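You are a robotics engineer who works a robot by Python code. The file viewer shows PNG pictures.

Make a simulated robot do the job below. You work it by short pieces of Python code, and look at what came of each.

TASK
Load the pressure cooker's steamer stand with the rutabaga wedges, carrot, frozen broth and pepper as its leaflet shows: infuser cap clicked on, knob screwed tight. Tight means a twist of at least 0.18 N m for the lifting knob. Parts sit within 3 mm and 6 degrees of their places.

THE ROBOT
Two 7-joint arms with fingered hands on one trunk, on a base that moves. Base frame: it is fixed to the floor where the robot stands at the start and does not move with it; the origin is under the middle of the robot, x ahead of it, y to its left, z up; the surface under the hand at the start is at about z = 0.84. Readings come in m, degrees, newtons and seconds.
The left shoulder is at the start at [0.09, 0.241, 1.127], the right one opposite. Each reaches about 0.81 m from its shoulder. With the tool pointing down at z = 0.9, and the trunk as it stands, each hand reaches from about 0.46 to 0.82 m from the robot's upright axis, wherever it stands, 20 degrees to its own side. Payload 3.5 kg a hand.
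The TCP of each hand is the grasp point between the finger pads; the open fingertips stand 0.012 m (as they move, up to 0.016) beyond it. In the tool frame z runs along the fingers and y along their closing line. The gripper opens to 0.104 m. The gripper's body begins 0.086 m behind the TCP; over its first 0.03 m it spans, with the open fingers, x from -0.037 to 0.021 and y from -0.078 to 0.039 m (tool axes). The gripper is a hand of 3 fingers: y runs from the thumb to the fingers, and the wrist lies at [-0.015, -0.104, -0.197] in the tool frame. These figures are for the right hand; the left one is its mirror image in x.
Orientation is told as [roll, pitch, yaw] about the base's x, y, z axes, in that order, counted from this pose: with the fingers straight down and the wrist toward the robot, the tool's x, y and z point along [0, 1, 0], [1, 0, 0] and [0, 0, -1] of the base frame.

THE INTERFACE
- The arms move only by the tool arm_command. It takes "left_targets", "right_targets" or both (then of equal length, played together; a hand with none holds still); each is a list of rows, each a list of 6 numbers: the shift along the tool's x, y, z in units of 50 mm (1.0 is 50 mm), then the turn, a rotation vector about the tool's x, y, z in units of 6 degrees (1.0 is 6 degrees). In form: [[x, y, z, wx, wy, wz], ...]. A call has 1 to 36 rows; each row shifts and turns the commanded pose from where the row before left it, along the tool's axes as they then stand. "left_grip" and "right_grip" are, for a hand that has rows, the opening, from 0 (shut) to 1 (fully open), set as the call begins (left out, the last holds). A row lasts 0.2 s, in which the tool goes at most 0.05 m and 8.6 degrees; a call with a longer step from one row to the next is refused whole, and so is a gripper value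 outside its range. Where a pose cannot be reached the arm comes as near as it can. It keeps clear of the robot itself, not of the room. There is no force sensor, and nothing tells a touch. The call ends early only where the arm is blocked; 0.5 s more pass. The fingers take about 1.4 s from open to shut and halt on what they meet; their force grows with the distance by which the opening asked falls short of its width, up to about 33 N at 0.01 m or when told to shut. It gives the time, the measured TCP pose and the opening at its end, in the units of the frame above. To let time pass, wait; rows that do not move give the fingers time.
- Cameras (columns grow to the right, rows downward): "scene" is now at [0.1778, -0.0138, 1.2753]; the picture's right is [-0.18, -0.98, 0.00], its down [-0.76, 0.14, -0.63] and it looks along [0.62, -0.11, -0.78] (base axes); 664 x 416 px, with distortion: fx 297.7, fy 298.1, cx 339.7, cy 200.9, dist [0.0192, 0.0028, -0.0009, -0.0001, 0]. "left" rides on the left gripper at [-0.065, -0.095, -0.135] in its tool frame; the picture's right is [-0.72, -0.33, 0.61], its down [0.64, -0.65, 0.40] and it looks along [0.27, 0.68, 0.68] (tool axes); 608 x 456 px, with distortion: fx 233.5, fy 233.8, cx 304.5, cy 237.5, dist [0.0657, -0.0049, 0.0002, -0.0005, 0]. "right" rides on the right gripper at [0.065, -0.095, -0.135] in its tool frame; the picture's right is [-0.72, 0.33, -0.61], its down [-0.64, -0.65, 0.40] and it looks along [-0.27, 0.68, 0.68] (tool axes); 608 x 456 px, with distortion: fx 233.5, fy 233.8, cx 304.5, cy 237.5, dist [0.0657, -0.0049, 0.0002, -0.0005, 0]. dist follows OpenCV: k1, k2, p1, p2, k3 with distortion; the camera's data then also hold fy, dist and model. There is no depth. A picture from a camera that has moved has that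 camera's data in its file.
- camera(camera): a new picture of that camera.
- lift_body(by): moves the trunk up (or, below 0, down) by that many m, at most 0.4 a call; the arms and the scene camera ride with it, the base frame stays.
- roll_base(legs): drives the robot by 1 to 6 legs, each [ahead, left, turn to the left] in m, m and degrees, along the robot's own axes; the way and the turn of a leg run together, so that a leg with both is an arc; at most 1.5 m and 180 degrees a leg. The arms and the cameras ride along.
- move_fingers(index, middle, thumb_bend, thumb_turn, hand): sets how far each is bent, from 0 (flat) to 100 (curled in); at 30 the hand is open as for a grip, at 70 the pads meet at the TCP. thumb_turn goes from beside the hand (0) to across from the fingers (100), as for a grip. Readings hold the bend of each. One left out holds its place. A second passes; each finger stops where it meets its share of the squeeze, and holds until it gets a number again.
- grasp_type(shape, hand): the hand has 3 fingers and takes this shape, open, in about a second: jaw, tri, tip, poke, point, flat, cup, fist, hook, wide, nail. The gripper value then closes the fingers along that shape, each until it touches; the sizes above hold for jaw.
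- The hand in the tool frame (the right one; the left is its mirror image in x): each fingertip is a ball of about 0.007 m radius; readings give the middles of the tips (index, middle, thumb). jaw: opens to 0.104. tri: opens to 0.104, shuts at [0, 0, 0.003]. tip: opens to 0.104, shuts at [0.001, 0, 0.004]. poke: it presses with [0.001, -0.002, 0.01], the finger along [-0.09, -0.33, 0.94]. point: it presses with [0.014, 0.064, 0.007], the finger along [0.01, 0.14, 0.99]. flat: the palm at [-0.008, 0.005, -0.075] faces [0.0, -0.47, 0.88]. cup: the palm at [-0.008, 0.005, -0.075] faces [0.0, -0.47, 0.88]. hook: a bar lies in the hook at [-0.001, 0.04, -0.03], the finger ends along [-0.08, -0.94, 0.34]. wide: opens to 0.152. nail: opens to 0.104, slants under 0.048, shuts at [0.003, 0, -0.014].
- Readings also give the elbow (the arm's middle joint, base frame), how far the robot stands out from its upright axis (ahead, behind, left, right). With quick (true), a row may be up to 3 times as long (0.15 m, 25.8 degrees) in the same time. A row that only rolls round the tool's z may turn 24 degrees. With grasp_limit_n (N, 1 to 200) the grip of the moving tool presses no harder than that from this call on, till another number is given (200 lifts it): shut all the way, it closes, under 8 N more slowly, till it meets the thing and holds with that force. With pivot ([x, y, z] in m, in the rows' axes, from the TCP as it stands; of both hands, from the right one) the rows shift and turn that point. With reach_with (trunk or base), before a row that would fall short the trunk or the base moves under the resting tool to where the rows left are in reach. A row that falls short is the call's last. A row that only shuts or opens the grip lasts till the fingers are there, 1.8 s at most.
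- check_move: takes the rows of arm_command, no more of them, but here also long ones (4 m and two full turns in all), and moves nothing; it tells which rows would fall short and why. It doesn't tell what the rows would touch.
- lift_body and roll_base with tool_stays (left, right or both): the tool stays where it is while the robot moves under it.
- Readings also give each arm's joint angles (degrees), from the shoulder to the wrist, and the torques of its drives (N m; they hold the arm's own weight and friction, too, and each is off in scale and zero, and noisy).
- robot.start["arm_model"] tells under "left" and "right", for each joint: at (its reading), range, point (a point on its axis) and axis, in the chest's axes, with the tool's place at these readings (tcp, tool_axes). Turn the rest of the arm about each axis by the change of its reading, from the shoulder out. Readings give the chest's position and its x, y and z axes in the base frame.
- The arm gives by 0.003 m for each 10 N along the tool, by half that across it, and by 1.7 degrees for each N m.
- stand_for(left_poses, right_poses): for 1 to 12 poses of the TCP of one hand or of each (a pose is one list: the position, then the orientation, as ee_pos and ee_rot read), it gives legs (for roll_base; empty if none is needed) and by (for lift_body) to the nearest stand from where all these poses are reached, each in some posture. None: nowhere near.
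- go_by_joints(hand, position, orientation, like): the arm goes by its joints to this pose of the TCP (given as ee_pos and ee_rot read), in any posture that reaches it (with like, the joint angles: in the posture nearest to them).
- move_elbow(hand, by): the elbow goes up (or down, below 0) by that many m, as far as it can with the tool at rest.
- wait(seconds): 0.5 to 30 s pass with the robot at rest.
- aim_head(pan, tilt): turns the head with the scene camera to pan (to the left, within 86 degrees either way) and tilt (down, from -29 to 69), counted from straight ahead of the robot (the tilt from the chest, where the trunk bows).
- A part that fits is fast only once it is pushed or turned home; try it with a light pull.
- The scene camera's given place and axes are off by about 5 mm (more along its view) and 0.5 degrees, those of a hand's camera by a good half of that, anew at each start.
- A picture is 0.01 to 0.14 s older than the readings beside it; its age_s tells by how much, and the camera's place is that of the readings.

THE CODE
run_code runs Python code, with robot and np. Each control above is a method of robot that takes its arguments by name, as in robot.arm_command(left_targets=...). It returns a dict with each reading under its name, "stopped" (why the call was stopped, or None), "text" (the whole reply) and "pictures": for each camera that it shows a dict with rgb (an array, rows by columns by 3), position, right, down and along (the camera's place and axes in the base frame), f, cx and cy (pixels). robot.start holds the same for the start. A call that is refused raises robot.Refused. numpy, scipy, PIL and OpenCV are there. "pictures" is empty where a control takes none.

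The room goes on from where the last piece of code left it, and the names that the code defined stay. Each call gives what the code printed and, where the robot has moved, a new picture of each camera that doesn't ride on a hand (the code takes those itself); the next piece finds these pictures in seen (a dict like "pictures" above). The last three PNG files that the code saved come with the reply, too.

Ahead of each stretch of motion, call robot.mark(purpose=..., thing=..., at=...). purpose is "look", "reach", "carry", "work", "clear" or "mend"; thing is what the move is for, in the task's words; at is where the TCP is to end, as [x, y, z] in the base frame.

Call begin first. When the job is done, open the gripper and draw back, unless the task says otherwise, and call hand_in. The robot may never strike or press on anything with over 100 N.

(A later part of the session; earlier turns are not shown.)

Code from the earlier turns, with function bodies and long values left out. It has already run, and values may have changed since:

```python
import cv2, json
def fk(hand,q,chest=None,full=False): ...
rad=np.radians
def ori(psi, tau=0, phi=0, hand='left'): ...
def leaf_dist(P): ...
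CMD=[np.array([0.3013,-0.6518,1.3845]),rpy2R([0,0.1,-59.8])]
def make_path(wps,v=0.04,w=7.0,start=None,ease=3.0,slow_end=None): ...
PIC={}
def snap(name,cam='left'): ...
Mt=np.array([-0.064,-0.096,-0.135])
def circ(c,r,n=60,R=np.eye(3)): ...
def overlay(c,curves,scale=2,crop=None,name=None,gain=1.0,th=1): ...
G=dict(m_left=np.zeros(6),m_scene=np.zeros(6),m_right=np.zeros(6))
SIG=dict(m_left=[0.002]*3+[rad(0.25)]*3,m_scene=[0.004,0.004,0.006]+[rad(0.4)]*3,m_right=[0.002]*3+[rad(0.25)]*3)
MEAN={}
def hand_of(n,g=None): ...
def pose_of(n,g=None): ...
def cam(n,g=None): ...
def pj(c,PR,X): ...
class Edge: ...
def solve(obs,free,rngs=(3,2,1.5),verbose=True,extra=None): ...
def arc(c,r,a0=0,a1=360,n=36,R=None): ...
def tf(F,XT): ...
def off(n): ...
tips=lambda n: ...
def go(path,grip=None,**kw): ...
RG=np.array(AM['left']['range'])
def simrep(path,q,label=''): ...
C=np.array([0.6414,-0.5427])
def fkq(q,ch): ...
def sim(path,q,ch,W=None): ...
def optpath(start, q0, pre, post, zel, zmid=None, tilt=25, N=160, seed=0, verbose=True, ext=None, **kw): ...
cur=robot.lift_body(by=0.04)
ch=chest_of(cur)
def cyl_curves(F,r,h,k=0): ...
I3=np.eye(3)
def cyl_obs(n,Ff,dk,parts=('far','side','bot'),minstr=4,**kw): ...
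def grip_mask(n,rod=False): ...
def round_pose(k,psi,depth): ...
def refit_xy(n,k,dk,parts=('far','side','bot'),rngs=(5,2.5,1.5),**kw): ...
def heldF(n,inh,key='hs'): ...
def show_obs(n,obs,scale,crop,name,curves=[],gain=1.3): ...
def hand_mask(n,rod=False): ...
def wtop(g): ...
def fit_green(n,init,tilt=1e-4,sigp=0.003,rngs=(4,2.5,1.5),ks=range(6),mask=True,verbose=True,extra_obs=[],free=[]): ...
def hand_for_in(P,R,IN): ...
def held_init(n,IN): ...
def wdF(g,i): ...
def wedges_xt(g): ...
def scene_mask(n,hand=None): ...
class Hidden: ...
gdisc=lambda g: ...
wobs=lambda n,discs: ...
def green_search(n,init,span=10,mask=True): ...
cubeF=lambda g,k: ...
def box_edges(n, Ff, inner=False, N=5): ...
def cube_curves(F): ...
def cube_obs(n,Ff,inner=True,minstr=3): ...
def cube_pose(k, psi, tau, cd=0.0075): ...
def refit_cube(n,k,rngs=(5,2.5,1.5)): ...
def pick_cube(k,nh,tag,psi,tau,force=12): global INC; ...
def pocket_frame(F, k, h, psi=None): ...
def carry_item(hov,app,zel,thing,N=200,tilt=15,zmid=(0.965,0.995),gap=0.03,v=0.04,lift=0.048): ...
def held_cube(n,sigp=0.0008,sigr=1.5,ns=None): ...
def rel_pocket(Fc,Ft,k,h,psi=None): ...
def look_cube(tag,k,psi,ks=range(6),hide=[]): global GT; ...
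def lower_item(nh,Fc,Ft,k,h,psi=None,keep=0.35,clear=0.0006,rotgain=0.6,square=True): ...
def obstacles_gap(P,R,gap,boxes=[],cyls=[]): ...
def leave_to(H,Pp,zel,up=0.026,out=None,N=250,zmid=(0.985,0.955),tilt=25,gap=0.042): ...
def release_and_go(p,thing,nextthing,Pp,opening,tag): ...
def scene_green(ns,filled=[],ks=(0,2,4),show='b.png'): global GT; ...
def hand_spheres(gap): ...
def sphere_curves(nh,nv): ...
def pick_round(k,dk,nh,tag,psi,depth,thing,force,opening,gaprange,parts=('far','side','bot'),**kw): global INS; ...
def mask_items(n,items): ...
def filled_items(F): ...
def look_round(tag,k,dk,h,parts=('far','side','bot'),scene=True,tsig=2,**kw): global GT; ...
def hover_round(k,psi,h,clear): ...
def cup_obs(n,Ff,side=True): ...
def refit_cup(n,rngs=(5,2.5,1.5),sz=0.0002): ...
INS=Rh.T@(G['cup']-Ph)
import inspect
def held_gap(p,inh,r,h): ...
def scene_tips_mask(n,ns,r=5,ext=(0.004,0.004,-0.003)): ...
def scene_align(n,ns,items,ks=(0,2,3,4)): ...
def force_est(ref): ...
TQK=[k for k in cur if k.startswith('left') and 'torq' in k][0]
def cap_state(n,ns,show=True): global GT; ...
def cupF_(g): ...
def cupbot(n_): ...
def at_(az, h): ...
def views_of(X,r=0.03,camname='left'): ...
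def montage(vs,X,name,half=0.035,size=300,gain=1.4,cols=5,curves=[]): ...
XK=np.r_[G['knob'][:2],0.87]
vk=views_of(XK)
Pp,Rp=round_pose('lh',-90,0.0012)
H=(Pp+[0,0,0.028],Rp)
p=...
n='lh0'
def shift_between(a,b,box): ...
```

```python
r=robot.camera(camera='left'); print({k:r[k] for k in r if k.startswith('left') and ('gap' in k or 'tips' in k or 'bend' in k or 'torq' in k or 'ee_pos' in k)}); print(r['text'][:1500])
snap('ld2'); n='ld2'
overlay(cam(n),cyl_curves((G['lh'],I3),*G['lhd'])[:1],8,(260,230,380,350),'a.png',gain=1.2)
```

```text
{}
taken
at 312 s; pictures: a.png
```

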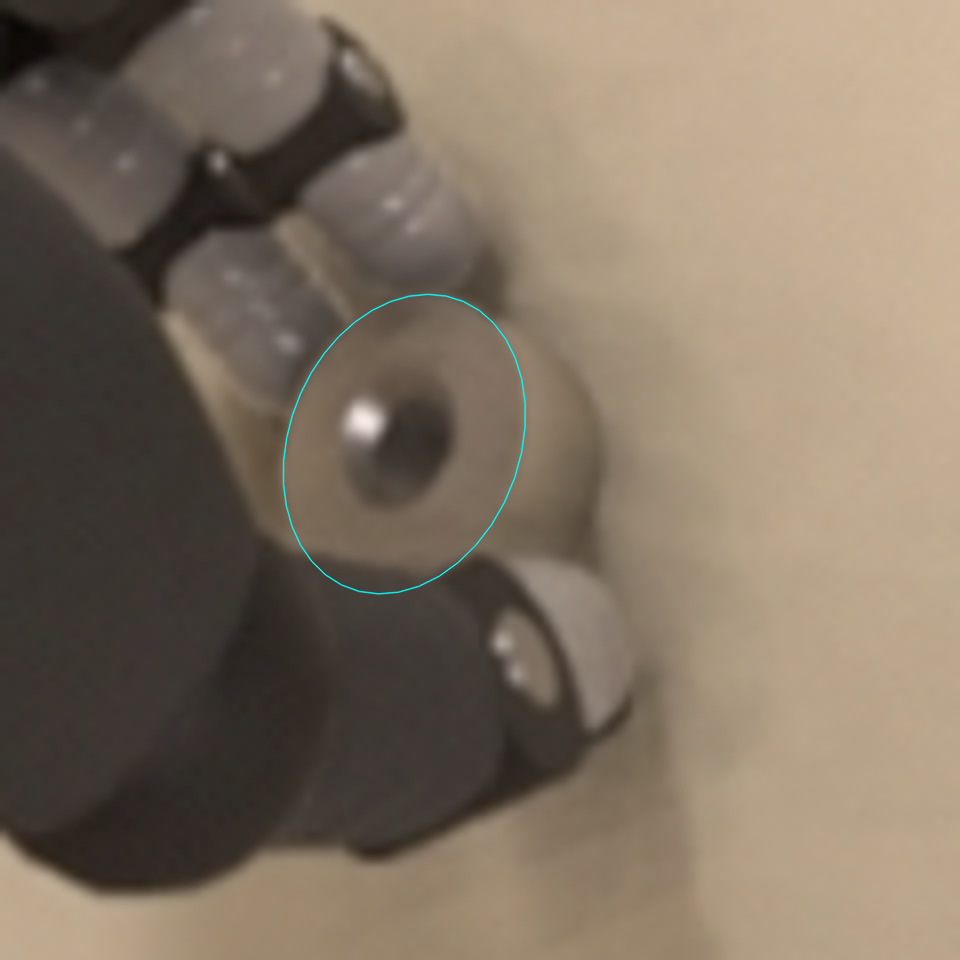

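```python
robot.mark(purpose='carry',thing='lid',at=[0.640,-0.543,0.996])
P0=CMD[0].copy()
go([(P0+[0,0,z],CMD[1]) for z in (0.001,0.002,0.003,0.005,0.009,0.014)],grip=0,grasp_limit_n=14)
n='ld3'; snap(n); snap(n+'s','scene'); print(cur['left_fingertips'])
Ph,Rh=hand_of(n); c=Ph+Rh@INS
overlay(cam(n),cyl_curves((c,I3),*G['lhd'])+tips(n)+[(circ(c-[0,0,0.0150],0.09,90),4)],3,(180,120,560,456),'a.png',gain=1.1)
```

```text
t 313.6 stopped None pos [ 0.6271 -0.088   0.8801] dP(mm) [ 0.2 -0.7 -2.3] dR [ 0.   0.1 -0.1] gap 0.0193 bend [64.0, 63.0, 62.0, 100.0]
   q [7.6, 54.5, 16.3, 59.7, 86.9, -88.0, -91.8] elbow [0.3657, -0.0069, 1.1116] chest z 1.2791 tq [4.96, 12.35, 5.17, 2.44, 0.85, -0.14, 0.01]
[[-0.0054, 0.0156, 0.0041], [0.0116, 0.0158, 0.0045], [-0.0003, -0.0184, 0.0032]]
at 314 s; pictures: scene, a.png
```

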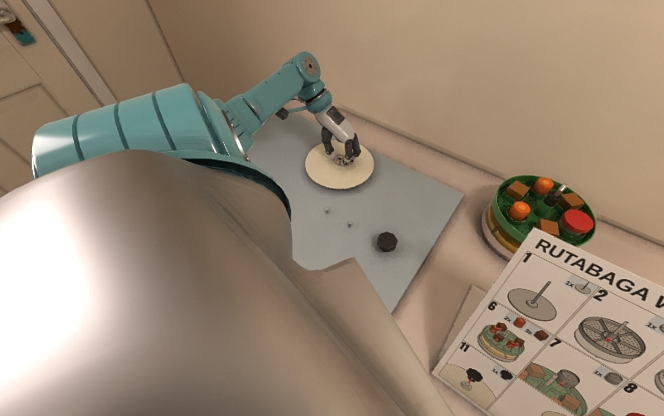

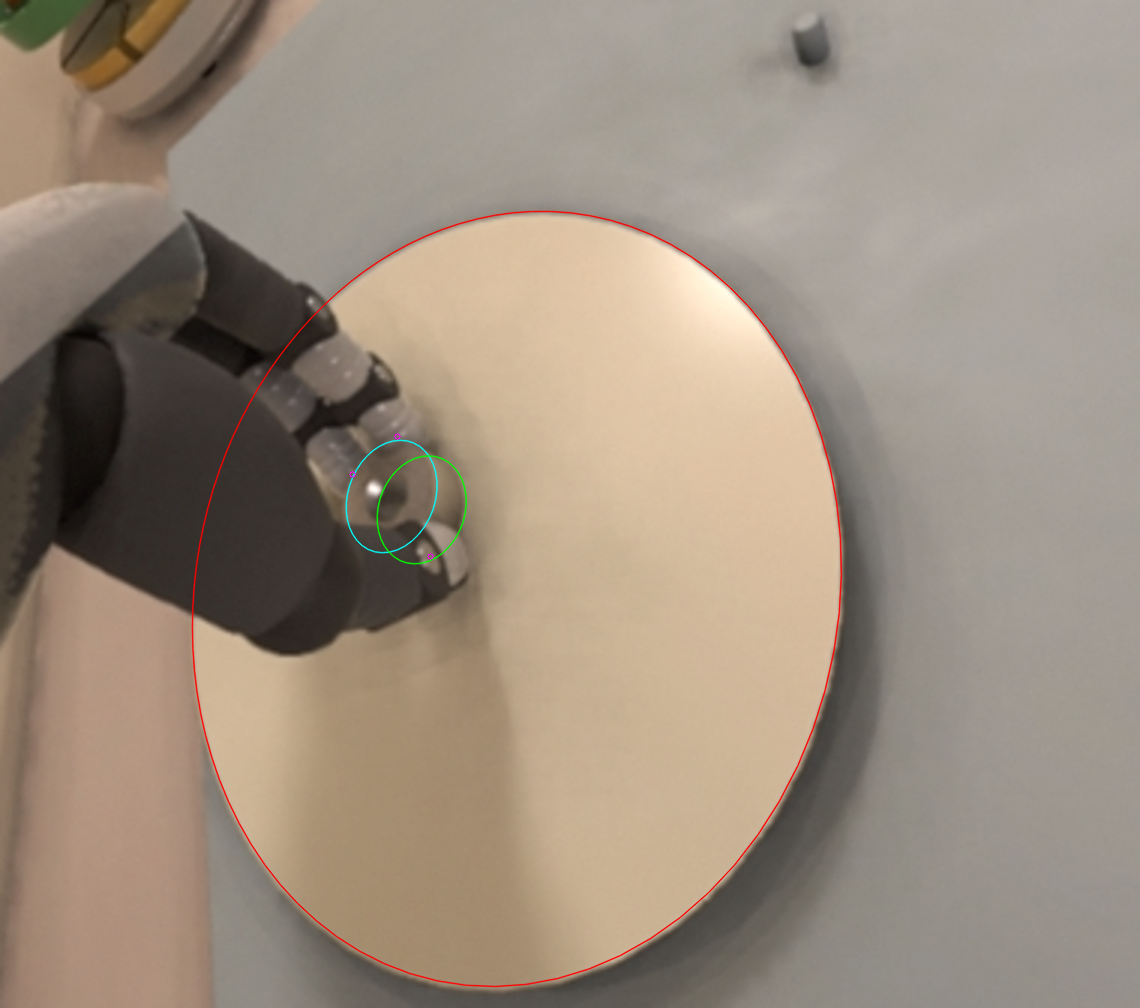

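```python
G['lr']=np.array([0.0905,0.015]); SIG['lr']=[0.002,0.002]; MEAN['lr']=G['lr'].copy()
def lid_rim(n,Ff,minstr=4,N=70): return Edge(n,lambda g:tf(Ff(g),arc([0,0,-g['lr'][1]],g['lr'][0],n=N)),name='lidrim',minstr=minstr,sig=0.5,pol=LPOL)
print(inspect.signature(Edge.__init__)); 
for LPOL in (1,-1):
    G['lr']=MEAN['lr'].copy(); hand_mask('ldp'); hand_mask('lh0')
    o=[lid_rim(n_,lambda g:(g['lh'],I3)) for n_ in ('ldp','lh0')]; solve(o,['lr'],rngs=(3,2,1.5),verbose=True)
```

```text
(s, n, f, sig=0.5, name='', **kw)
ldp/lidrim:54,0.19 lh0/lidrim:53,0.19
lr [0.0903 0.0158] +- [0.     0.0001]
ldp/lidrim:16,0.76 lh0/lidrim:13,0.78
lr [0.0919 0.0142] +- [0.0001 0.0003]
at 314 s; pictures: none, as the robot has not moved
```

```python
LPOL=1; G['lr']=np.array([0.0903,0.0158]); SIG.pop('lr')
def lid_state(n,ns=None,show=True,extra=[]):
    SIG['hs']=[0.002,0.002,0.002,rad(5),rad(5)]; Fh=heldF(n,INS); hand_mask(n); mh=PIC[n]['mask'].copy()
    o=[lid_rim(n,Fh)]; solve(o,['hs'],rngs=(6,3,1.5),verbose=False)
    grip_mask(n); m=PIC[n]['mask']; u=pj(PIC[n],pose_of(n),Fh(G)[0])[0]; near=np.zeros_like(m); cv2.circle(near,(int(u[0]),int(u[1])),40,1,-1); PIC[n]['mask']=np.where(near>0,m,mh).astype(m.dtype)
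    o+=cyl_obs(n,Fh,'lhd',minstr=3); solve(o+extra,['hs'],rngs=(2,1.5),verbose=True); Fc=Fh(G)
    bot=Fc[0]-0.0172*Fc[1][:,2]; print('slip',np.round(G['hs'][:3]*1000,1),'tilt',np.degrees(G['hs'][3:]).round(1),'bottom',np.round(bot,4),'vs rod',np.round((bot[:2]-C)*1000,1),'off',np.round(off(n)[0]*1000,1))
    if show: show_obs(n,o,3,(180,120,560,456),'a.png',cyl_curves(Fc,*G['lhd']),gain=1.1)
    return Fc,bot
G['hs']=np.zeros(5); Fc,bot=lid_state('ld3',show=False)
Ph,Rh=hand_of('ld3'); INL=(Rh.T@(Fc[0]-Ph),Rh.T@Fc[1]); print(INL[0])
R=ori(-90); hov=(np.r_[C+[-0.0003,0.0001],1.0085+0.009+0.0172]-R@INL[0]+[0.0003,0.0001,0.0008],R)
P0,R0c=CMD[0].copy(),CMD[1].copy()
p=make_path([(P0+[0.001,-0.012,0.035],R0c),(np.array([0.631,-0.2,0.985]),R),(np.array([0.635,-0.33,1.032]),R),(hov[0]+[-0.002,0.09,0.009],R),hov],v=0.035,ease=3)
simrep(p,cur['left_joint angles'],'lid'); print(np.round([a[0] for a in p],3))
```

```text
ld3/lidrim:54,0.17 ld3/lhd:17,0.52
hs [ 0.0006 -0.0001  0.0001  0.0039 -0.003 ] +- [0.0001 0.0001 0.0001 0.0026 0.0023]
slip [ 0.6 -0.1  0.1] tilt [ 0.2 -0.2] bottom [ 0.6282 -0.0871  0.8644] vs rod [-13.2 455.6] off [0.8 0.  0.8]
[ 0.002  -0.0002  0.    ]
lid 18 rows end [ 62.  21. -27.  65.  61. -85. -39.] margin 22 (j6) err 0.000 arm-leaflet 0.191 hand-leaflet 0.161 elbow zmin 1.11 elbow r 0.44 min|j6| 84
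[[ 0.627 -0.089  0.888]
 [ 0.628 -0.093  0.904]
 [ 0.628 -0.108  0.929]
 [ 0.629 -0.134  0.95 ]
 [ 0.63  -0.164  0.967]
 [ 0.631 -0.194  0.982]
 [ 0.632 -0.225  0.997]
 [ 0.633 -0.257  1.01 ]
 [ 0.634 -0.289  1.022]
 [ 0.635 -0.322  1.031]
 [ 0.636 -0.356  1.036]
 [ 0.636 -0.39   1.04 ]
 [ 0.637 -0.424  1.044]
 [ 0.637 -0.458  1.044]
 [ 0.638 -0.492  1.043]
 [ 0.639 -0.52   1.039]
 [ 0.639 -0.537  1.037]
 [ 0.639 -0.543  1.036]]
at 314 s; pictures: none, as the robot has not moved
```

```python
go(p); n='lt'; snap(n); snap(n+'s','scene'); print(cur['left_fingertips'])
C=np.array([0.6411,-0.5426])
Fc,bot=lid_state(n)
overlay(cam(n+'s'),[(circ(Fc[0]-0.0158*Fc[1][:,2],0.0903,90,Fc[1]),0)]+cyl_curves(Fc,*G['lhd']),7,(470,130,640,280),'b.png',gain=1.2)
```

```text
t 317.6 stopped None pos [ 0.6395 -0.543   1.0343] dP(mm) [ 0.1 -0.3 -1.2] dR [-0.   0.2  0. ] gap 0.0198 bend [64.0, 64.0, 61.0, 100.0]
   q [61.9, 20.9, -26.9, 64.5, 60.9, -84.3, -38.7] elbow [0.4601, -0.256, 1.1441] chest z 1.2791 tq [14.17, 1.1, 4.65, 3.89, 0.53, 0.54, 0.0]
[[-0.0054, 0.0156, 0.0041], [0.0116, 0.0158, 0.0045], [-0.0011, -0.0179, 0.0035]]
lt/lidrim:51,0.22 lt/lhd:15,0.37
hs [ 0.0013 -0.0002  0.0002  0.0037  0.0097] +- [0.0001 0.0001 0.0001 0.0027 0.0023]
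slip [ 1.3 -0.2  0.2] tilt [0.2 0.6] bottom [ 0.6414 -0.5427  1.0174] vs rod [ 0.3 -0.1] off [0.5 0.4 0.8]
at 318 s; pictures: scene, a.png, b.png
```

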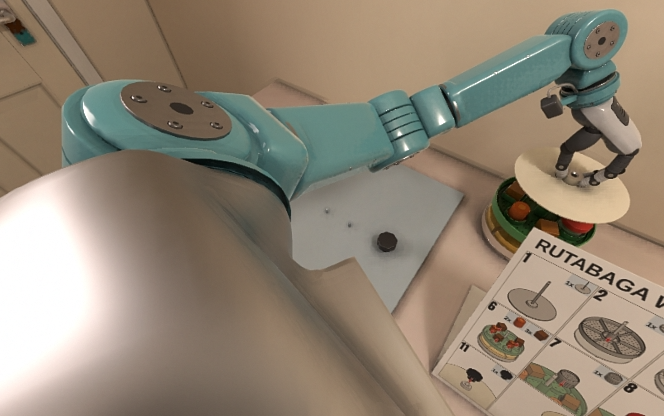

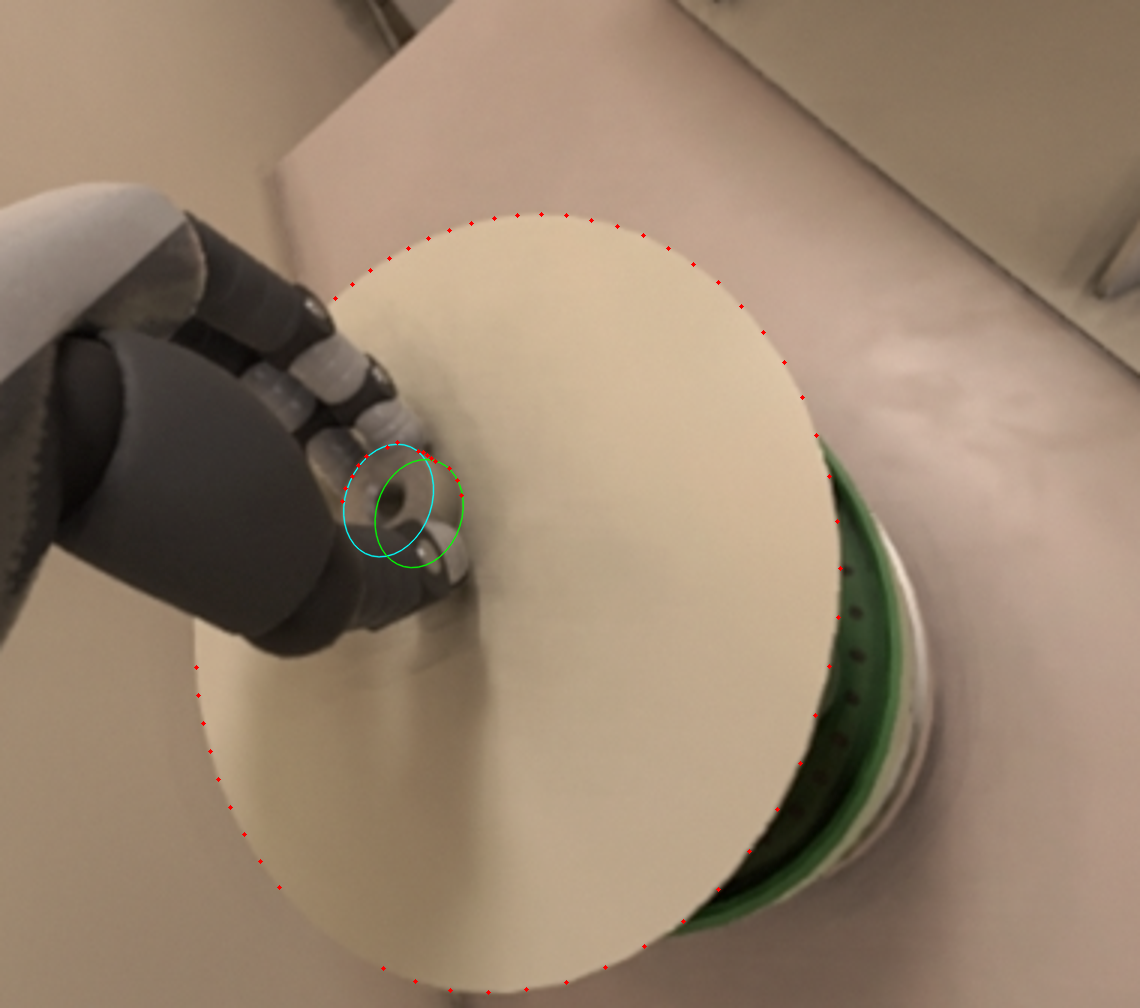

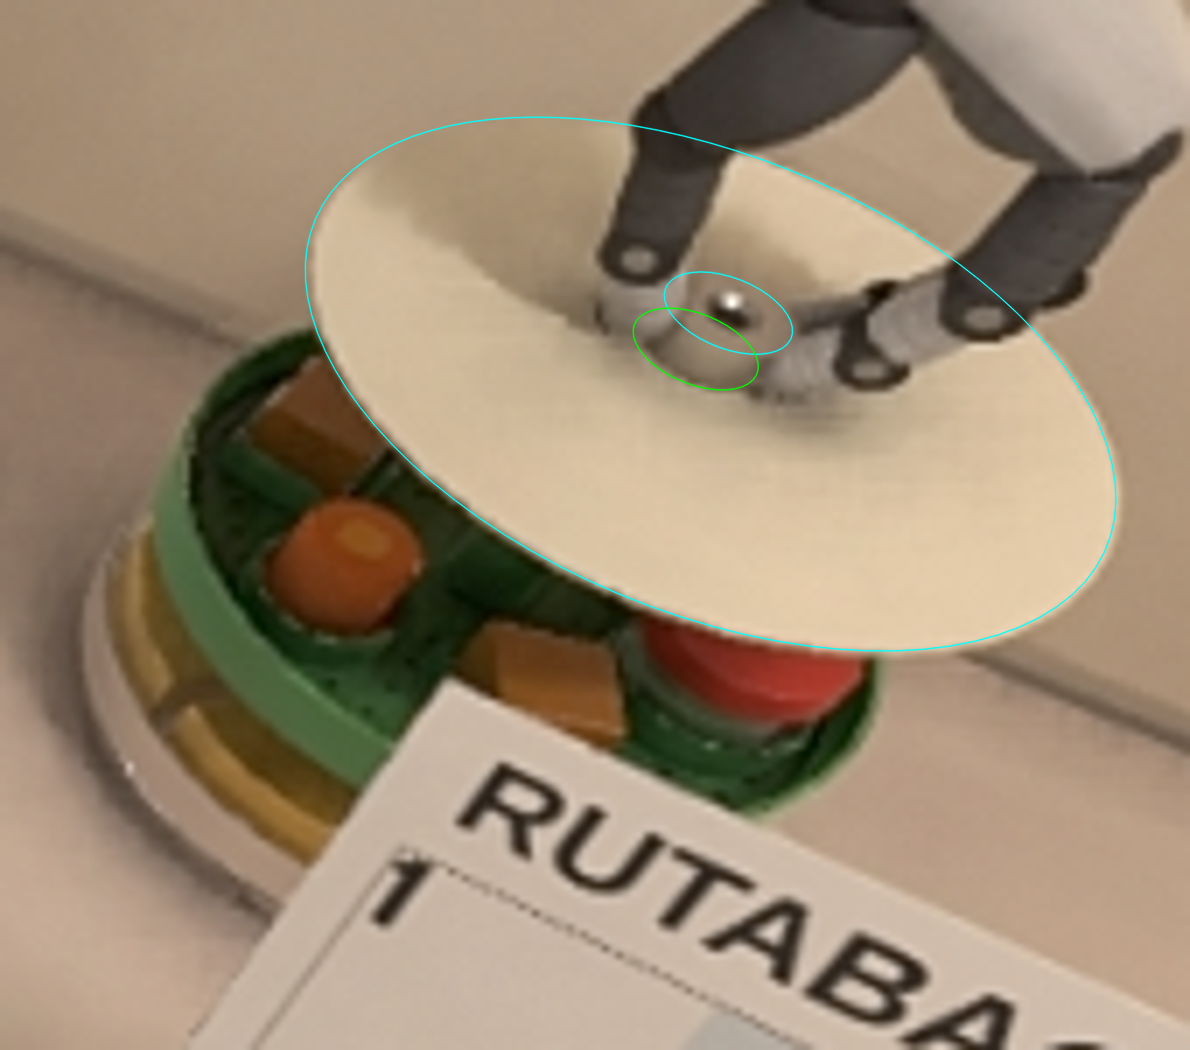

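```python
tq0=np.array(cur[TQK]); P0=CMD[0].copy()
go(make_path([(P0+[-0.0002,0,-0.014],CMD[1])],v=0.004,ease=1.5)); n='lu'; snap(n); print(force_est(tq0))
Fc,bot=lid_state(n,show=False)
ok=abs(bot[2]-1.0034)<0.0015 and np.abs(G['hs'][3:]).max()<rad(2) and force_est(tq0)[0][2]<3
print(ok)
if ok:
    go(make_path([(CMD[0]+np.r_[-0.5*(bot[:2]-C),0.9783-bot[2]],CMD[1])],v=0.007,ease=2)); n='lv'; snap(n); snap(n+'s','scene'); print(force_est(tq0))
    Fc,bot=lid_state(n)
    overlay(cam(n+'s'),[],7,(470,130,640,280),'b.png',gain=1.2)
```

```text
t 319.1 stopped None pos [ 0.639  -0.5439  1.0199] dP(mm) [-0.2 -1.2 -1.6] dR [-0.1  0.1 -0. ] gap 0.0193 bend [64.0, 63.0, 61.0, 100.0]
   q [60.5, 20.9, -26.9, 64.1, 60.7, -82.8, -39.8] elbow [0.458, -0.2539, 1.1378] chest z 1.2791 tq [14.27, 1.04, 4.74, 3.49, 0.62, 0.58, 0.02]
(array([-0.5,  0.4,  0.3]), array([ 0.1 , -0.06,  0.09, -0.4 ,  0.09,  0.04,  0.02]))
lu/lidrim:51,0.22 lu/lhd:15,0.33
hs [ 0.0014 -0.0001  0.0002  0.0065  0.0112] +- [0.0001 0.0001 0.0001 0.0026 0.0023]
slip [ 1.4 -0.1  0.2] tilt [0.4 0.6] bottom [ 0.6414 -0.5425  1.0033] vs rod [0.3 0.1] off [0.4 0.1 0.8]
True
t 320.5 stopped None pos [ 0.6378 -0.5428  0.9947] dP(mm) [-1.2 -0.1 -1.8] dR [-0.1  0.1 -0. ] gap 0.0193 bend [64.0, 63.0, 61.0, 100.0]
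   q [58.4, 20.6, -27.0, 62.8, 60.3, -80.2, -41.7] elbow [0.4551, -0.2533, 1.127] chest z 1.2791 tq [13.91, 0.42, 4.16, 3.49, 0.51, 0.49, -0.01]
(array([-0.1,  1.3,  1.3]), array([-0.26, -0.68, -0.49, -0.4 , -0.02, -0.05, -0.01]))
lv/lidrim:50,0.21 lv/lhd:16,0.67
hs [0.0014 0.     0.0003 0.0083 0.0081] +- [0.0001 0.0001 0.0001 0.0027 0.0023]
slip [1.4 0.  0.3] tilt [0.5 0.5] bottom [ 0.641  -0.5423  0.9782] vs rod [-0.1  0.3] off [ 0.8 -0.2  0.9]
at 321 s; pictures: scene, a.png, b.png
```

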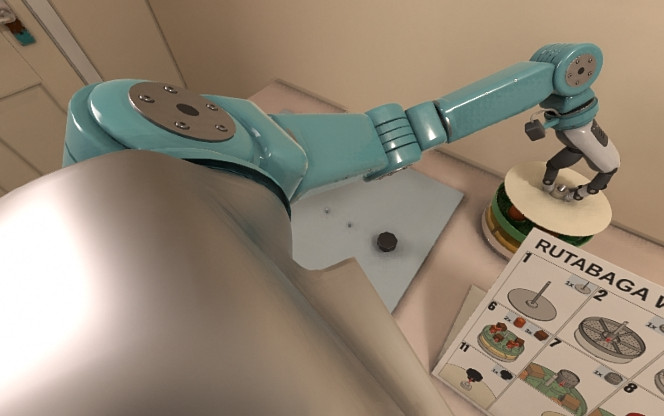

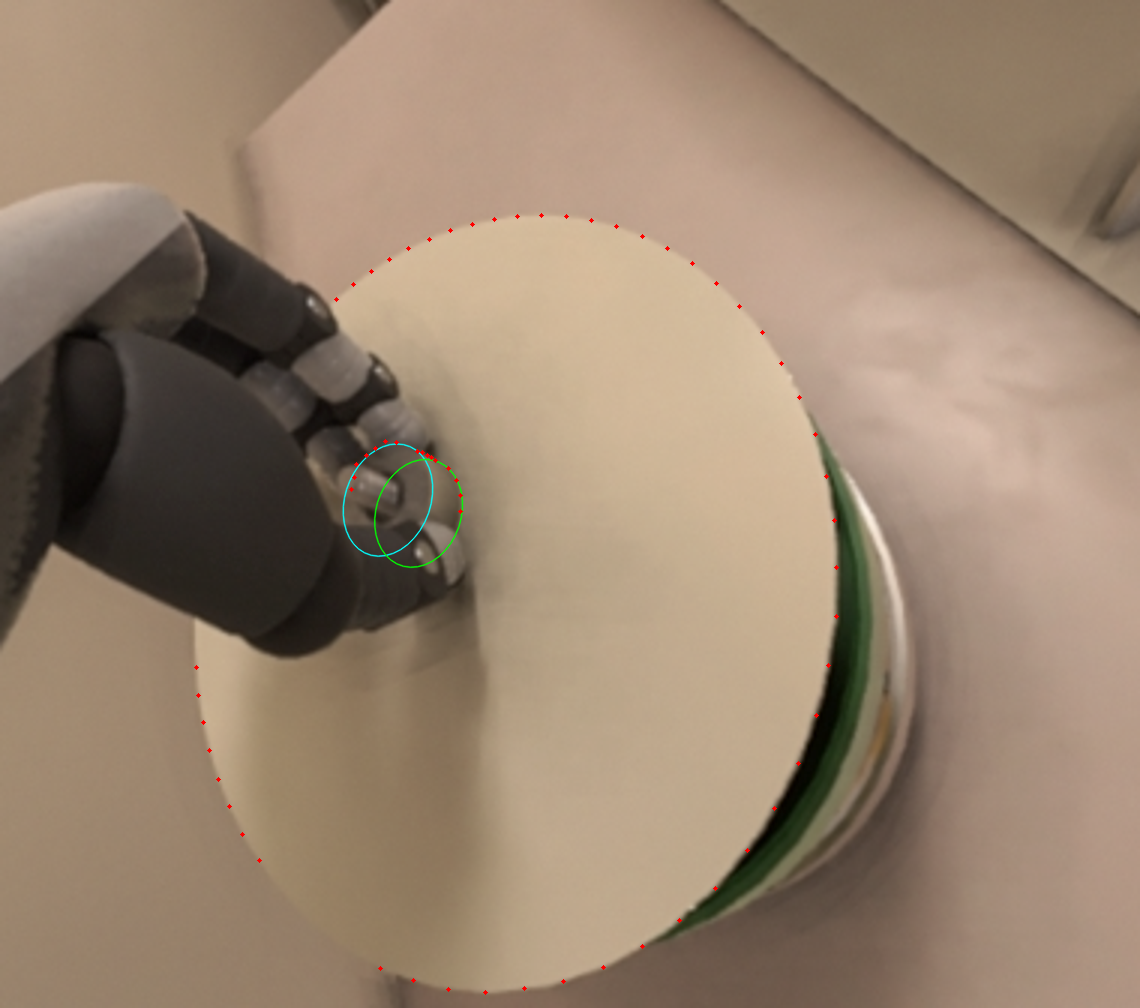

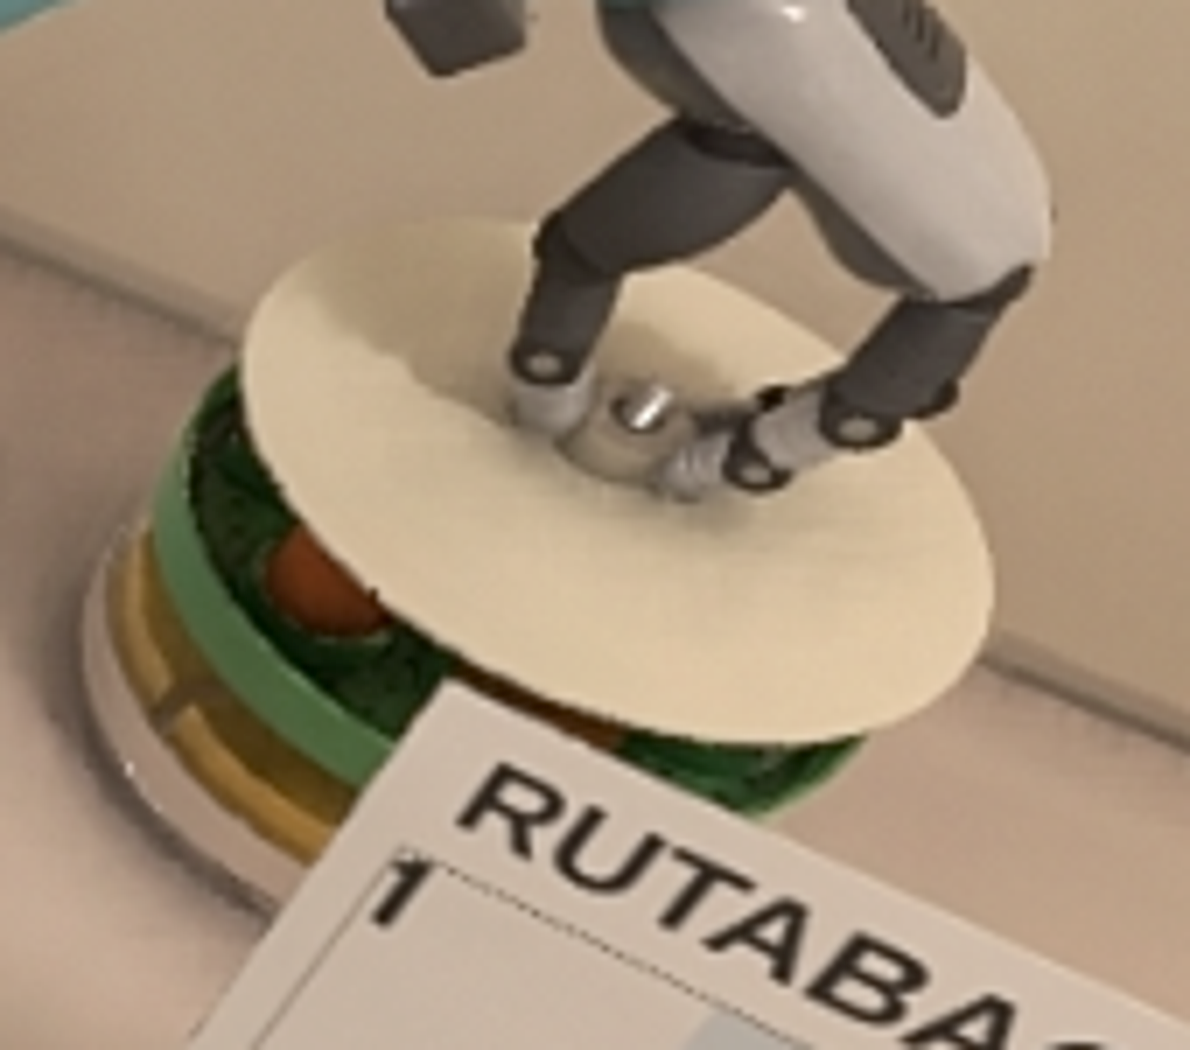

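```python
print(RG); 
q0=cur['left_joint angles']; Ps=pose_of('lvs')[0]; print('scene cam',Ps)
def seg_dist(a,b,c,d):
    A=a+np.linspace(0,1,30)[:,None]*(b-a); B=c+np.linspace(0,1,30)[:,None]*(d-c); return np.linalg.norm(A[:,None]-B[None],axis=2).min()
def kpose(psi,z,pin=np.array([0.002,0,0])):
    R=ori(psi); return np.r_[C,z]-R@pin,R
def sweep(q,psis,z=1.024):
    path=[kpose(a,z) for a in psis]; Q=sim(path,q,ch)
    for a,x,p_ in zip(psis,Q,path):
        if a%15: continue
        f=fk('left',x,ch,True); pts=f[2]; mm=np.minimum(x-RG[:,0],RG[:,1]-x)
        ld=leaf_dist(np.vstack([pts[3]+np.linspace(0,1,8)[:,None]*(pts[5]-pts[3]),pts[6]])).min(); cd=leaf_dist(np.array([p_[0]+p_[1]@Mt,p_[0]+p_[1]@[0,-0.05,-0.1]])).min()
        K=np.r_[C,1.012]; v1=seg_dist(K,Ps,pts[3],pts[5]); v2=seg_dist(K,Ps,pts[1],pts[3]); v3=seg_dist(K,Ps,p_[0]+p_[1]@Mt,p_[0]+p_[1]@Mt)
        print(a,np.round(x),'m %d(j%d)'%(mm.min(),mm.argmin()+1),'err %.3f'%np.linalg.norm(f[0]-p_[0]),'leaf %.3f %.3f'%(ld,cd),'elbow',np.round(pts[3],2),'wrist',np.round(pts[5],2),'sight fore %.3f upper %.3f cam %.3f'%(v1,v2,v3))
    return Q
Q1=sweep(q0,list(range(-90,-151,-5))); print(); Q2=sweep(q0,list(range(-90,121,5)))
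p_,r_,pts,axs=fkq(np.array(q0),ch); print('j7 axis in tool',r_.T@axs[6],'j7 point in tool',r_.T@(pts[6]-p_))
```

```text
[[ -66.  170.]
 [ -23.  147.]
 [-147.  147.]
 [   2.  144.]
 [-164.  164.]
 [-115.  115.]
 [-172.  172.]]
scene cam [ 0.1346 -0.3568  1.4195]
-90 [ 61.  21. -27.  65.  61. -83. -39.] m 31(j6) err 0.000 leaf 0.188 0.158 elbow [ 0.46 -0.25  1.14] wrist [ 0.65 -0.44  1.22] sight fore 0.160 upper 0.206 cam 0.090
-105 [ 67.  18. -28.  51.  67. -88. -59.] m 27(j6) err 0.000 leaf 0.188 0.186 elbow [ 0.47 -0.27  1.16] wrist [ 0.68 -0.45  1.22] sight fore 0.164 upper 0.195 cam 0.116
-120 [ 76.  13. -30.  30.  70. -93. -81.] m 22(j6) err 0.000 leaf 0.183 0.215 elbow [ 0.47 -0.31  1.21] wrist [ 0.7  -0.46  1.22] sight fore 0.156 upper 0.162 cam 0.138
-135 [ 83.   9. -33.  15.  70. -98. -99.] m 13(j4) err 0.018 leaf 0.182 0.245 elbow [ 0.46 -0.33  1.24] wrist [ 0.71 -0.47  1.22] sight fore 0.142 upper 0.142 cam 0.156
-150 [  87.    9.  -61.   15.   96. -103. -108.] m 12(j6) err 0.044 leaf 0.181 0.264 elbow [ 0.46 -0.34  1.25] wrist [ 0.7  -0.49  1.24] sight fore 0.135 upper 0.134 cam 0.170

-90 [ 61.  21. -27.  65.  61. -83. -39.] m 31(j6) err 0.000 leaf 0.188 0.158 elbow [ 0.46 -0.25  1.14] wrist [ 0.65 -0.44  1.22] sight fore 0.160 upper 0.206 cam 0.090
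-75 [ 57.  22. -27.  74.  52. -81. -21.] m 34(j6) err 0.000 leaf 0.181 0.135 elbow [ 0.45 -0.24  1.12] wrist [ 0.63 -0.44  1.22] sight fore 0.149 upper 0.206 cam 0.066
-60 [ 54.  22. -27.  81.  41. -81.  -2.] m 34(j6) err 0.000 leaf 0.165 0.121 elbow [ 0.45 -0.24  1.11] wrist [ 0.6  -0.45  1.22] sight fore 0.132 upper 0.206 cam 0.049
-45 [ 52.  20. -28.  85.  30. -84.  14.] m 31(j6) err 0.000 leaf 0.146 0.117 elbow [ 0.44 -0.25  1.1 ] wrist [ 0.58 -0.46  1.22] sight fore 0.111 upper 0.206 cam 0.052
-30 [ 52.  17. -29.  87.  18. -89.  29.] m 26(j6) err 0.000 leaf 0.125 0.119 elbow [ 0.43 -0.26  1.1 ] wrist [ 0.56 -0.48  1.22] sight fore 0.089 upper 0.206 cam 0.073
-15 [ 53.  13. -30.  85.   8. -95.  42.] m 20(j6) err 0.000 leaf 0.105 0.129 elbow [ 0.43 -0.28  1.1 ] wrist [ 0.54 -0.5   1.22] sight fore 0.068 upper 0.203 cam 0.098
0 [  55.    9.  -31.   81.   -0. -101.   54.] m 14(j6) err 0.000 leaf 0.089 0.146 elbow [ 0.42 -0.3   1.1 ] wrist [ 0.54 -0.53  1.22] sight fore 0.050 upper 0.180 cam 0.122
15 [  58.    5.  -31.   73.   -7. -106.   66.] m 8(j6) err 0.000 leaf 0.073 0.169 elbow [ 0.42 -0.33  1.12] wrist [ 0.54 -0.56  1.22] sight fore 0.036 upper 0.153 cam 0.143
30 [  61.   -0.  -30.   63.  -12. -110.   77.] m 4(j6) err 0.000 leaf 0.067 0.188 elbow [ 0.41 -0.35  1.13] wrist [ 0.54 -0.58  1.22] sight fore 0.027 upper 0.122 cam 0.160
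45 [  67.   -5.  -28.   50.  -16. -113.   90.] m 2(j6) err 0.000 leaf 0.068 0.198 elbow [ 0.41 -0.38  1.16] wrist [ 0.56 -0.61  1.22] sight fore 0.022 upper 0.087 cam 0.173
60 [  77.  -11.  -23.   26.  -17. -110.  104.] m 5(j6) err 0.000 leaf 0.099 0.209 elbow [ 0.4  -0.41  1.21] wrist [ 0.58 -0.63  1.22] sight fore 0.029 upper 0.045 cam 0.181
75 [  83.  -18.   31.   13.  -68. -107.  113.] m 5(j2) err 0.024 leaf 0.120 0.222 elbow [ 0.4  -0.42  1.24] wrist [ 0.59 -0.63  1.22] sight fore 0.036 upper 0.037 cam 0.185
90 [  89.  -11.   79.   13. -111. -104.  115.] m 10(j6) err 0.092 leaf 0.148 0.235 elbow [ 0.43 -0.39  1.25] wrist [ 0.65 -0.56  1.23] sight fore 0.085 upper 0.085 cam 0.187
105 [  93.   -2.   38.   13.  -69. -115.  115.] m 0(j6) err 0.169 leaf 0.206 0.248 elbow [ 0.45 -0.36  1.29] wrist [ 0.69 -0.5   1.31] sight fore 0.135 upper 0.129 cam 0.188
120 [  91.    2.   17.   13.  -46. -115.  128.] m 0(j6) err 0.182 leaf 0.210 0.259 elbow [ 0.46 -0.35  1.29] wrist [ 0.7  -0.48  1.3 ] sight fore 0.144 upper 0.138 cam 0.188
j7 axis in tool [-0.0001 -0.6019 -0.7986] j7 point in tool [ 0.0151 -0.0713 -0.1534]
at 321 s; pictures: none, as the robot has not moved
```

```python
ns_=['n0','t0','s2h','sp','s0','op','kp']
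for n in ns_: hand_mask(n)
o=sum([cyl_obs(n,lambda g:(g['kn'],I3),'knd',parts=('far','side') ,minstr=3,pol=-1) for n in ns_],[])
SIG['knd']=[0.002,0.0003]; MEAN['knd']=np.array([0.02,0.0135]); solve(o,['kn','knd'],rngs=(3,2,2),verbose=True); SIG.pop('kn'); SIG.pop('knd')
montage([v for v in vk if v[1] in ns_],XK,'b.png',0.036,gain=2,curves=cyl_curves((G['kn'],I3),*G['knd'])+[(circ(np.r_[G['kn'][:2],0.852],0.0100),4)],cols=4,size=350)
for psi in (-60,-40):
    Pp,Rp=round_pose('kn',psi,0.003); H=(Pp+[0,0,0.028],Rp)
    p=leave_to(H,Pp,1.11,up=0.024,out=[np.array([-0.012,0.018,0.040])],zmid=(1.02,0.975),gap=0.05,tilt=12); globals()['pk%d'%-psi]=p
    print(np.round([a[0] for a in p],3))
    qk=sim(p+[(Pp,Rp)],cur['left_joint angles'],ch)[-1]
    hv=kpose(20,1.046); pc,qe=optpath((Pp,Rp),qk,[(Pp+[0,0,0.03],Rp)],[(hv[0]+[-0.02,0.03,0.006],ori(12)),hv],1.12,zmid=(0.985,1.03),N=200,tilt=10,v=0.04); simrep(pc,qk,'carry')
```

```text
n0/knd:24,0.71 t0/knd:16,1.31 s2h/knd:13,0.36 sp/knd:23,0.58 s0/knd:20,0.51 op/knd:24,0.42 kp/knd:24,0.45
kn [ 0.4592 -0.2902  0.8833] +- [0.0001 0.0001 0.0001]
knd [0.0201 0.0135] +- [0.0001 0.0003]
cost 18.0 rows 13 [-24.  42.  12. 134.  47. -65.  -6.] m9 step 12 leaf 0.183 Ez 1.063 [0 0 0 0 0 0 0 0 0 0]
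rod gap [ 20  22  16  26  54  81 109 140 172 203] z [1.003 1.021 1.036 1.032 1.025 1.015 1.    0.982 0.963 0.942 0.924 0.912 0.908]
reach 13 rows end [-24.  42.  12. 134.  47. -65.  -6.] margin 9 (j4) err 0.000 arm-leaflet 0.178 hand-leaflet 0.129 elbow zmin 1.07 elbow r 0.44 min|j6| 64
[[ 0.639 -0.543  1.003]
 [ 0.639 -0.543  1.021]
 [ 0.625 -0.522  1.036]
 [ 0.603 -0.491  1.032]
 [ 0.582 -0.462  1.025]
 [ 0.56  -0.433  1.015]
 [ 0.54  -0.405  1.   ]
 [ 0.521 -0.378  0.982]
 [ 0.502 -0.352  0.963]
 [ 0.483 -0.327  0.942]
 [ 0.468 -0.306  0.924]
 [ 0.46  -0.294  0.912]
 [ 0.457 -0.29   0.908]]
cost 40.7 rows 16 [  61.    3.  -30.   71.  -10. -110.   68.] m1 step 11 leaf 0.079 Ez 1.129 [ 3  1 -4  2 -1  5 -1 -4  2 -1]
carry 16 rows end [  61.    3.  -30.   71.  -10. -110.   68.] margin 1 (j6) err 0.000 arm-leaflet 0.080 hand-leaflet 0.082 elbow zmin 1.05 elbow r 0.38 min|j6| 61
cost 23.2 rows 13 [-24.  38.   7. 139.  27. -70.  18.] m4 step 14 leaf 0.183 Ez 1.052 [0 0 0 0 0 0 0 0 0 0]
rod gap [ 20  22  15  27  49  75 104 136 171 202] z [1.003 1.022 1.036 1.032 1.026 1.017 1.002 0.984 0.964 0.943 0.924 0.912 0.908]
reach 13 rows end [-24.  38.   7. 139.  27. -70.  18.] margin 4 (j4) err 0.000 arm-leaflet 0.169 hand-leaflet 0.115 elbow zmin 1.06 elbow r 0.43 min|j6| 69
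[[ 0.639 -0.543  1.003]
 [ 0.639 -0.543  1.022]
 [ 0.624 -0.521  1.036]
 [ 0.602 -0.49   1.032]
 [ 0.584 -0.465  1.026]
 [ 0.563 -0.437  1.017]
 [ 0.543 -0.409  1.002]
 [ 0.523 -0.381  0.984]
 [ 0.503 -0.354  0.964]
 [ 0.484 -0.328  0.943]
 [ 0.469 -0.307  0.924]
 [ 0.46  -0.295  0.912]
 [ 0.457 -0.291  0.908]]
cost 38.6 rows 14 [  65.    9.  -43.   71.    5. -110.   77.] m0 step 11 leaf 0.102 Ez 1.149 [ 3  2  0  3 -1  2  3 -1  3 -2]
carry 14 rows end [  65.    9.  -43.   71.    5. -110.   77.] margin 0 (j6) err 0.000 arm-leaflet 0.101 hand-leaflet 0.078 elbow zmin 1.03 elbow r 0.41 min|j6| 65
at 321 s; pictures: b.png
```

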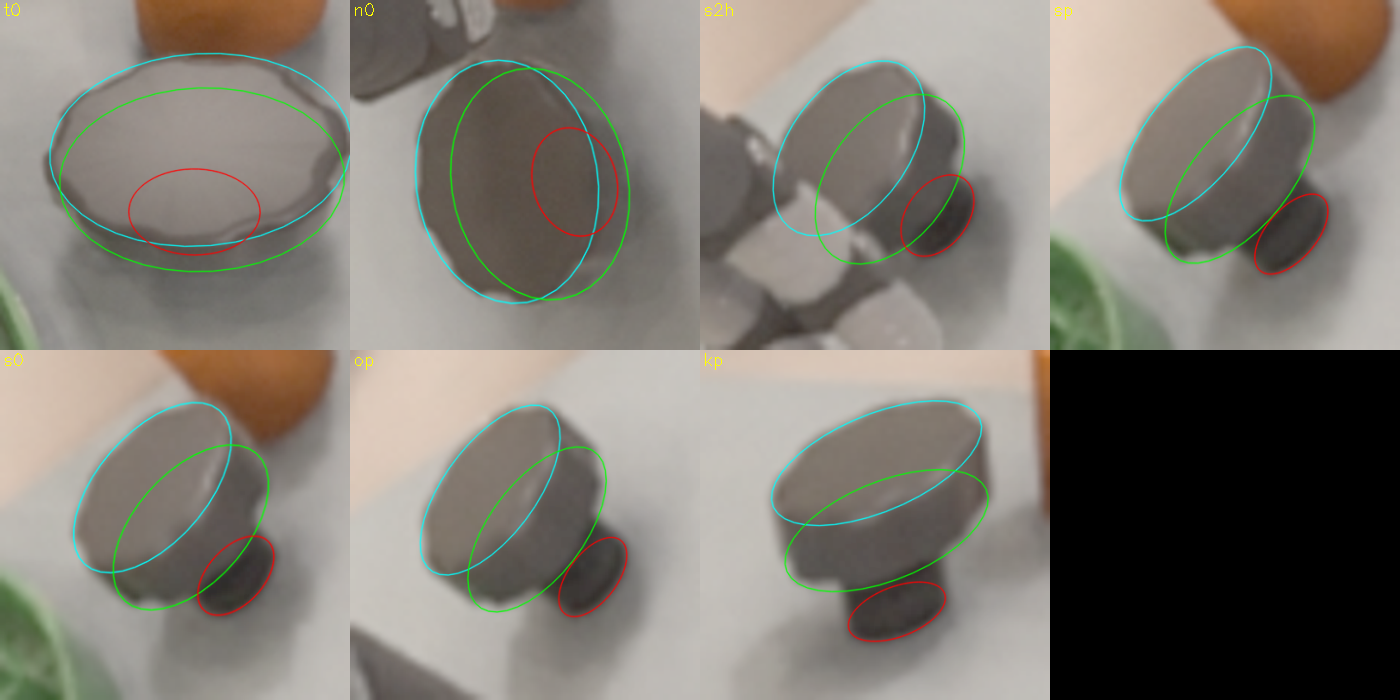

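```python
Pp,Rp=round_pose('kn',-70,0.003); H=(Pp+[0,0,0.028],Rp)
pk=leave_to(H,Pp,1.11,up=0.024,out=[np.array([-0.012,0.018,0.040])],zmid=(1.02,0.975),gap=0.05,tilt=12)
qk=sim(pk+[(Pp,Rp)],cur['left_joint angles'],ch)[-1]
for psi,zel in ((10,1.12),(10,1.16),(0,1.12)):
    hv=kpose(psi,1.046); pc,qe=optpath((Pp,Rp),qk,[(Pp+[0,0,0.03],Rp)],[(hv[0]+[-0.015,0.022,0.005],ori(psi-8)),hv],zel,zmid=(0.97,1.02),N=200,tilt=15,v=0.04); qq=simrep(pc,qk,'carry %d'%psi)
    st=[kpose(a,1.03) for a in np.arange(psi,-121,-5)]; qq=simrep(st,qq,' stroke'); st=[kpose(a,1.025) for a in np.arange(-120,21,5)]; qq=simrep(st,qq,' back')
```

```text
cost 14.8 rows 13 [-23.  44.  13. 131.  57. -65. -18.] m13 step 12 leaf 0.183 Ez 1.067 [0 0 0 0 0 0 0 0 0 0]
rod gap [ 20  22  16  27  55  82 110 141 173 204] z [1.003 1.022 1.036 1.032 1.025 1.015 1.    0.982 0.963 0.942 0.924 0.912 0.908]
reach 13 rows end [-23.  44.  13. 131.  57. -65. -18.] margin 13 (j4) err 0.000 arm-leaflet 0.183 hand-leaflet 0.134 elbow zmin 1.07 elbow r 0.44 min|j6| 65
cost 30.9 rows 16 [  59.    6.  -32.   77.   -4. -107.   61.] m6 step 10 leaf 0.089 Ez 1.121 [ 0  2 -7  3 -1  1  3 -7  3 -3]
carry 10 16 rows end [  59.    6.  -32.   77.   -4. -107.   61.] margin 6 (j6) err 0.000 arm-leaflet 0.087 hand-leaflet 0.079 elbow zmin 1.05 elbow r 0.39 min|j6| 62
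 stroke 27 rows end [ 77.  14. -31.  31.  70. -93. -80.] margin 9 (j6) err 0.000 arm-leaflet 0.081 hand-leaflet 0.119 elbow zmin 1.10 elbow r 0.39 min|j6| 80
 back 29 rows end [  59.    4.  -32.   70.   -8. -108.   70.] margin 7 (j6) err 0.000 arm-leaflet 0.073 hand-leaflet 0.117 elbow zmin 1.10 elbow r 0.38 min|j6| 79
cost 29.1 rows 16 [  61.    9.  -36.   77.    2. -107.   65.] m6 step 10 leaf 0.099 Ez 1.130 [  1   6 -11   8  -3   1   3 -10   7  -5]
carry 10 16 rows end [  61.    9.  -36.   77.    2. -107.   65.] margin 6 (j6) err 0.000 arm-leaflet 0.096 hand-leaflet 0.088 elbow zmin 1.07 elbow r 0.40 min|j6| 62
 stroke 27 rows end [ 77.  15. -35.  31.  75. -92. -79.] margin 9 (j6) err 0.000 arm-leaflet 0.089 hand-leaflet 0.119 elbow zmin 1.11 elbow r 0.40 min|j6| 78
 back 29 rows end [  61.    6.  -37.   70.   -2. -108.   74.] margin 6 (j6) err 0.000 arm-leaflet 0.081 hand-leaflet 0.117 elbow zmin 1.11 elbow r 0.39 min|j6| 77
cost 21.4 rows 16 [  58.   11.  -34.   81.    4. -103.   56.] m10 step 11 leaf 0.106 Ez 1.120 [  1   2 -14   6  -1   0   2 -13   8  -2]
carry 0 16 rows end [  58.   11.  -34.   81.    4. -103.   56.] margin 10 (j6) err 0.000 arm-leaflet 0.102 hand-leaflet 0.088 elbow zmin 1.07 elbow r 0.40 min|j6| 62
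 stroke 25 rows end [ 77.  14. -33.  31.  73. -92. -80.] margin 13 (j6) err 0.000 arm-leaflet 0.097 hand-leaflet 0.119 elbow zmin 1.11 elbow r 0.40 min|j6| 79
 back 29 rows end [  60.    5.  -35.   70.   -4. -108.   73.] margin 6 (j6) err 0.000 arm-leaflet 0.077 hand-leaflet 0.117 elbow zmin 1.11 elbow r 0.39 min|j6| 78
at 321 s; pictures: none, as the robot has not moved
```

```python
release_and_go(pk,'lid','lifting knob',Pp,0.50,'lv')
n='kn0'; snap(n); snap('kn0s','scene'); grip_mask(n); refit_xy(n,'kn','knd',parts=('far','side','bot'),minstr=3,pol=-1)
overlay(cam(n),cyl_curves((G['kn'],I3),*G['knd'])+tips(n)+[(circ(np.r_[G['kn'][:2],0.852],0.0100),4)],6,(240,210,440,390),'a.png',gain=1.6)
lidF=(np.r_[C,0.9954],I3)
overlay(cam('kn0s'),[(circ(lidF[0]-[0,0,0.0158],0.0903,90),0)]+cyl_curves(lidF,*G['lhd']),7,(470,130,640,280),'b.png',gain=1.2)
overlay(cam('lvr'),cyl_curves(lidF,*G['lhd']),8,(260,230,380,350),'c.png',gain=1.2)
```

```text
t 322.1 stopped None pos [ 0.6378 -0.5428  0.9947] dP(mm) [-1.2 -0.1 -1.8] dR [-0.1  0.1 -0. ] gap 0.0509 bend [50.0, 50.0, 52.0, 100.0]
   q [58.4, 20.5, -27.0, 62.7, 60.3, -80.2, -41.7] elbow [0.4529, -0.2521, 1.1296] chest z 1.2791 tq [13.82, 1.49, 4.29, 3.76, 0.49, 0.36, 0.01]
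t 325.2 stopped None pos [ 0.4564 -0.2905  0.9062] dP(mm) [-0.6 -0.6 -2.1] dR [ 0.13 -0.06 -0.1 ] gap 0.0509 bend [50.0, 50.0, 52.0, 100.0]
   q [-22.4, 43.3, 12.0, 130.7, 55.9, -65.4, -18.6] elbow [0.2547, 0.0192, 1.0732] chest z 1.279 tq [0.74, 5.37, 4.51, 3.3, 0.2, 0.42, 0.1]
kn shift mm [-1.3  0.5 -0. ] n 21 rms 0.60
at 325 s; pictures: scene, a.png, b.png, c.png
```

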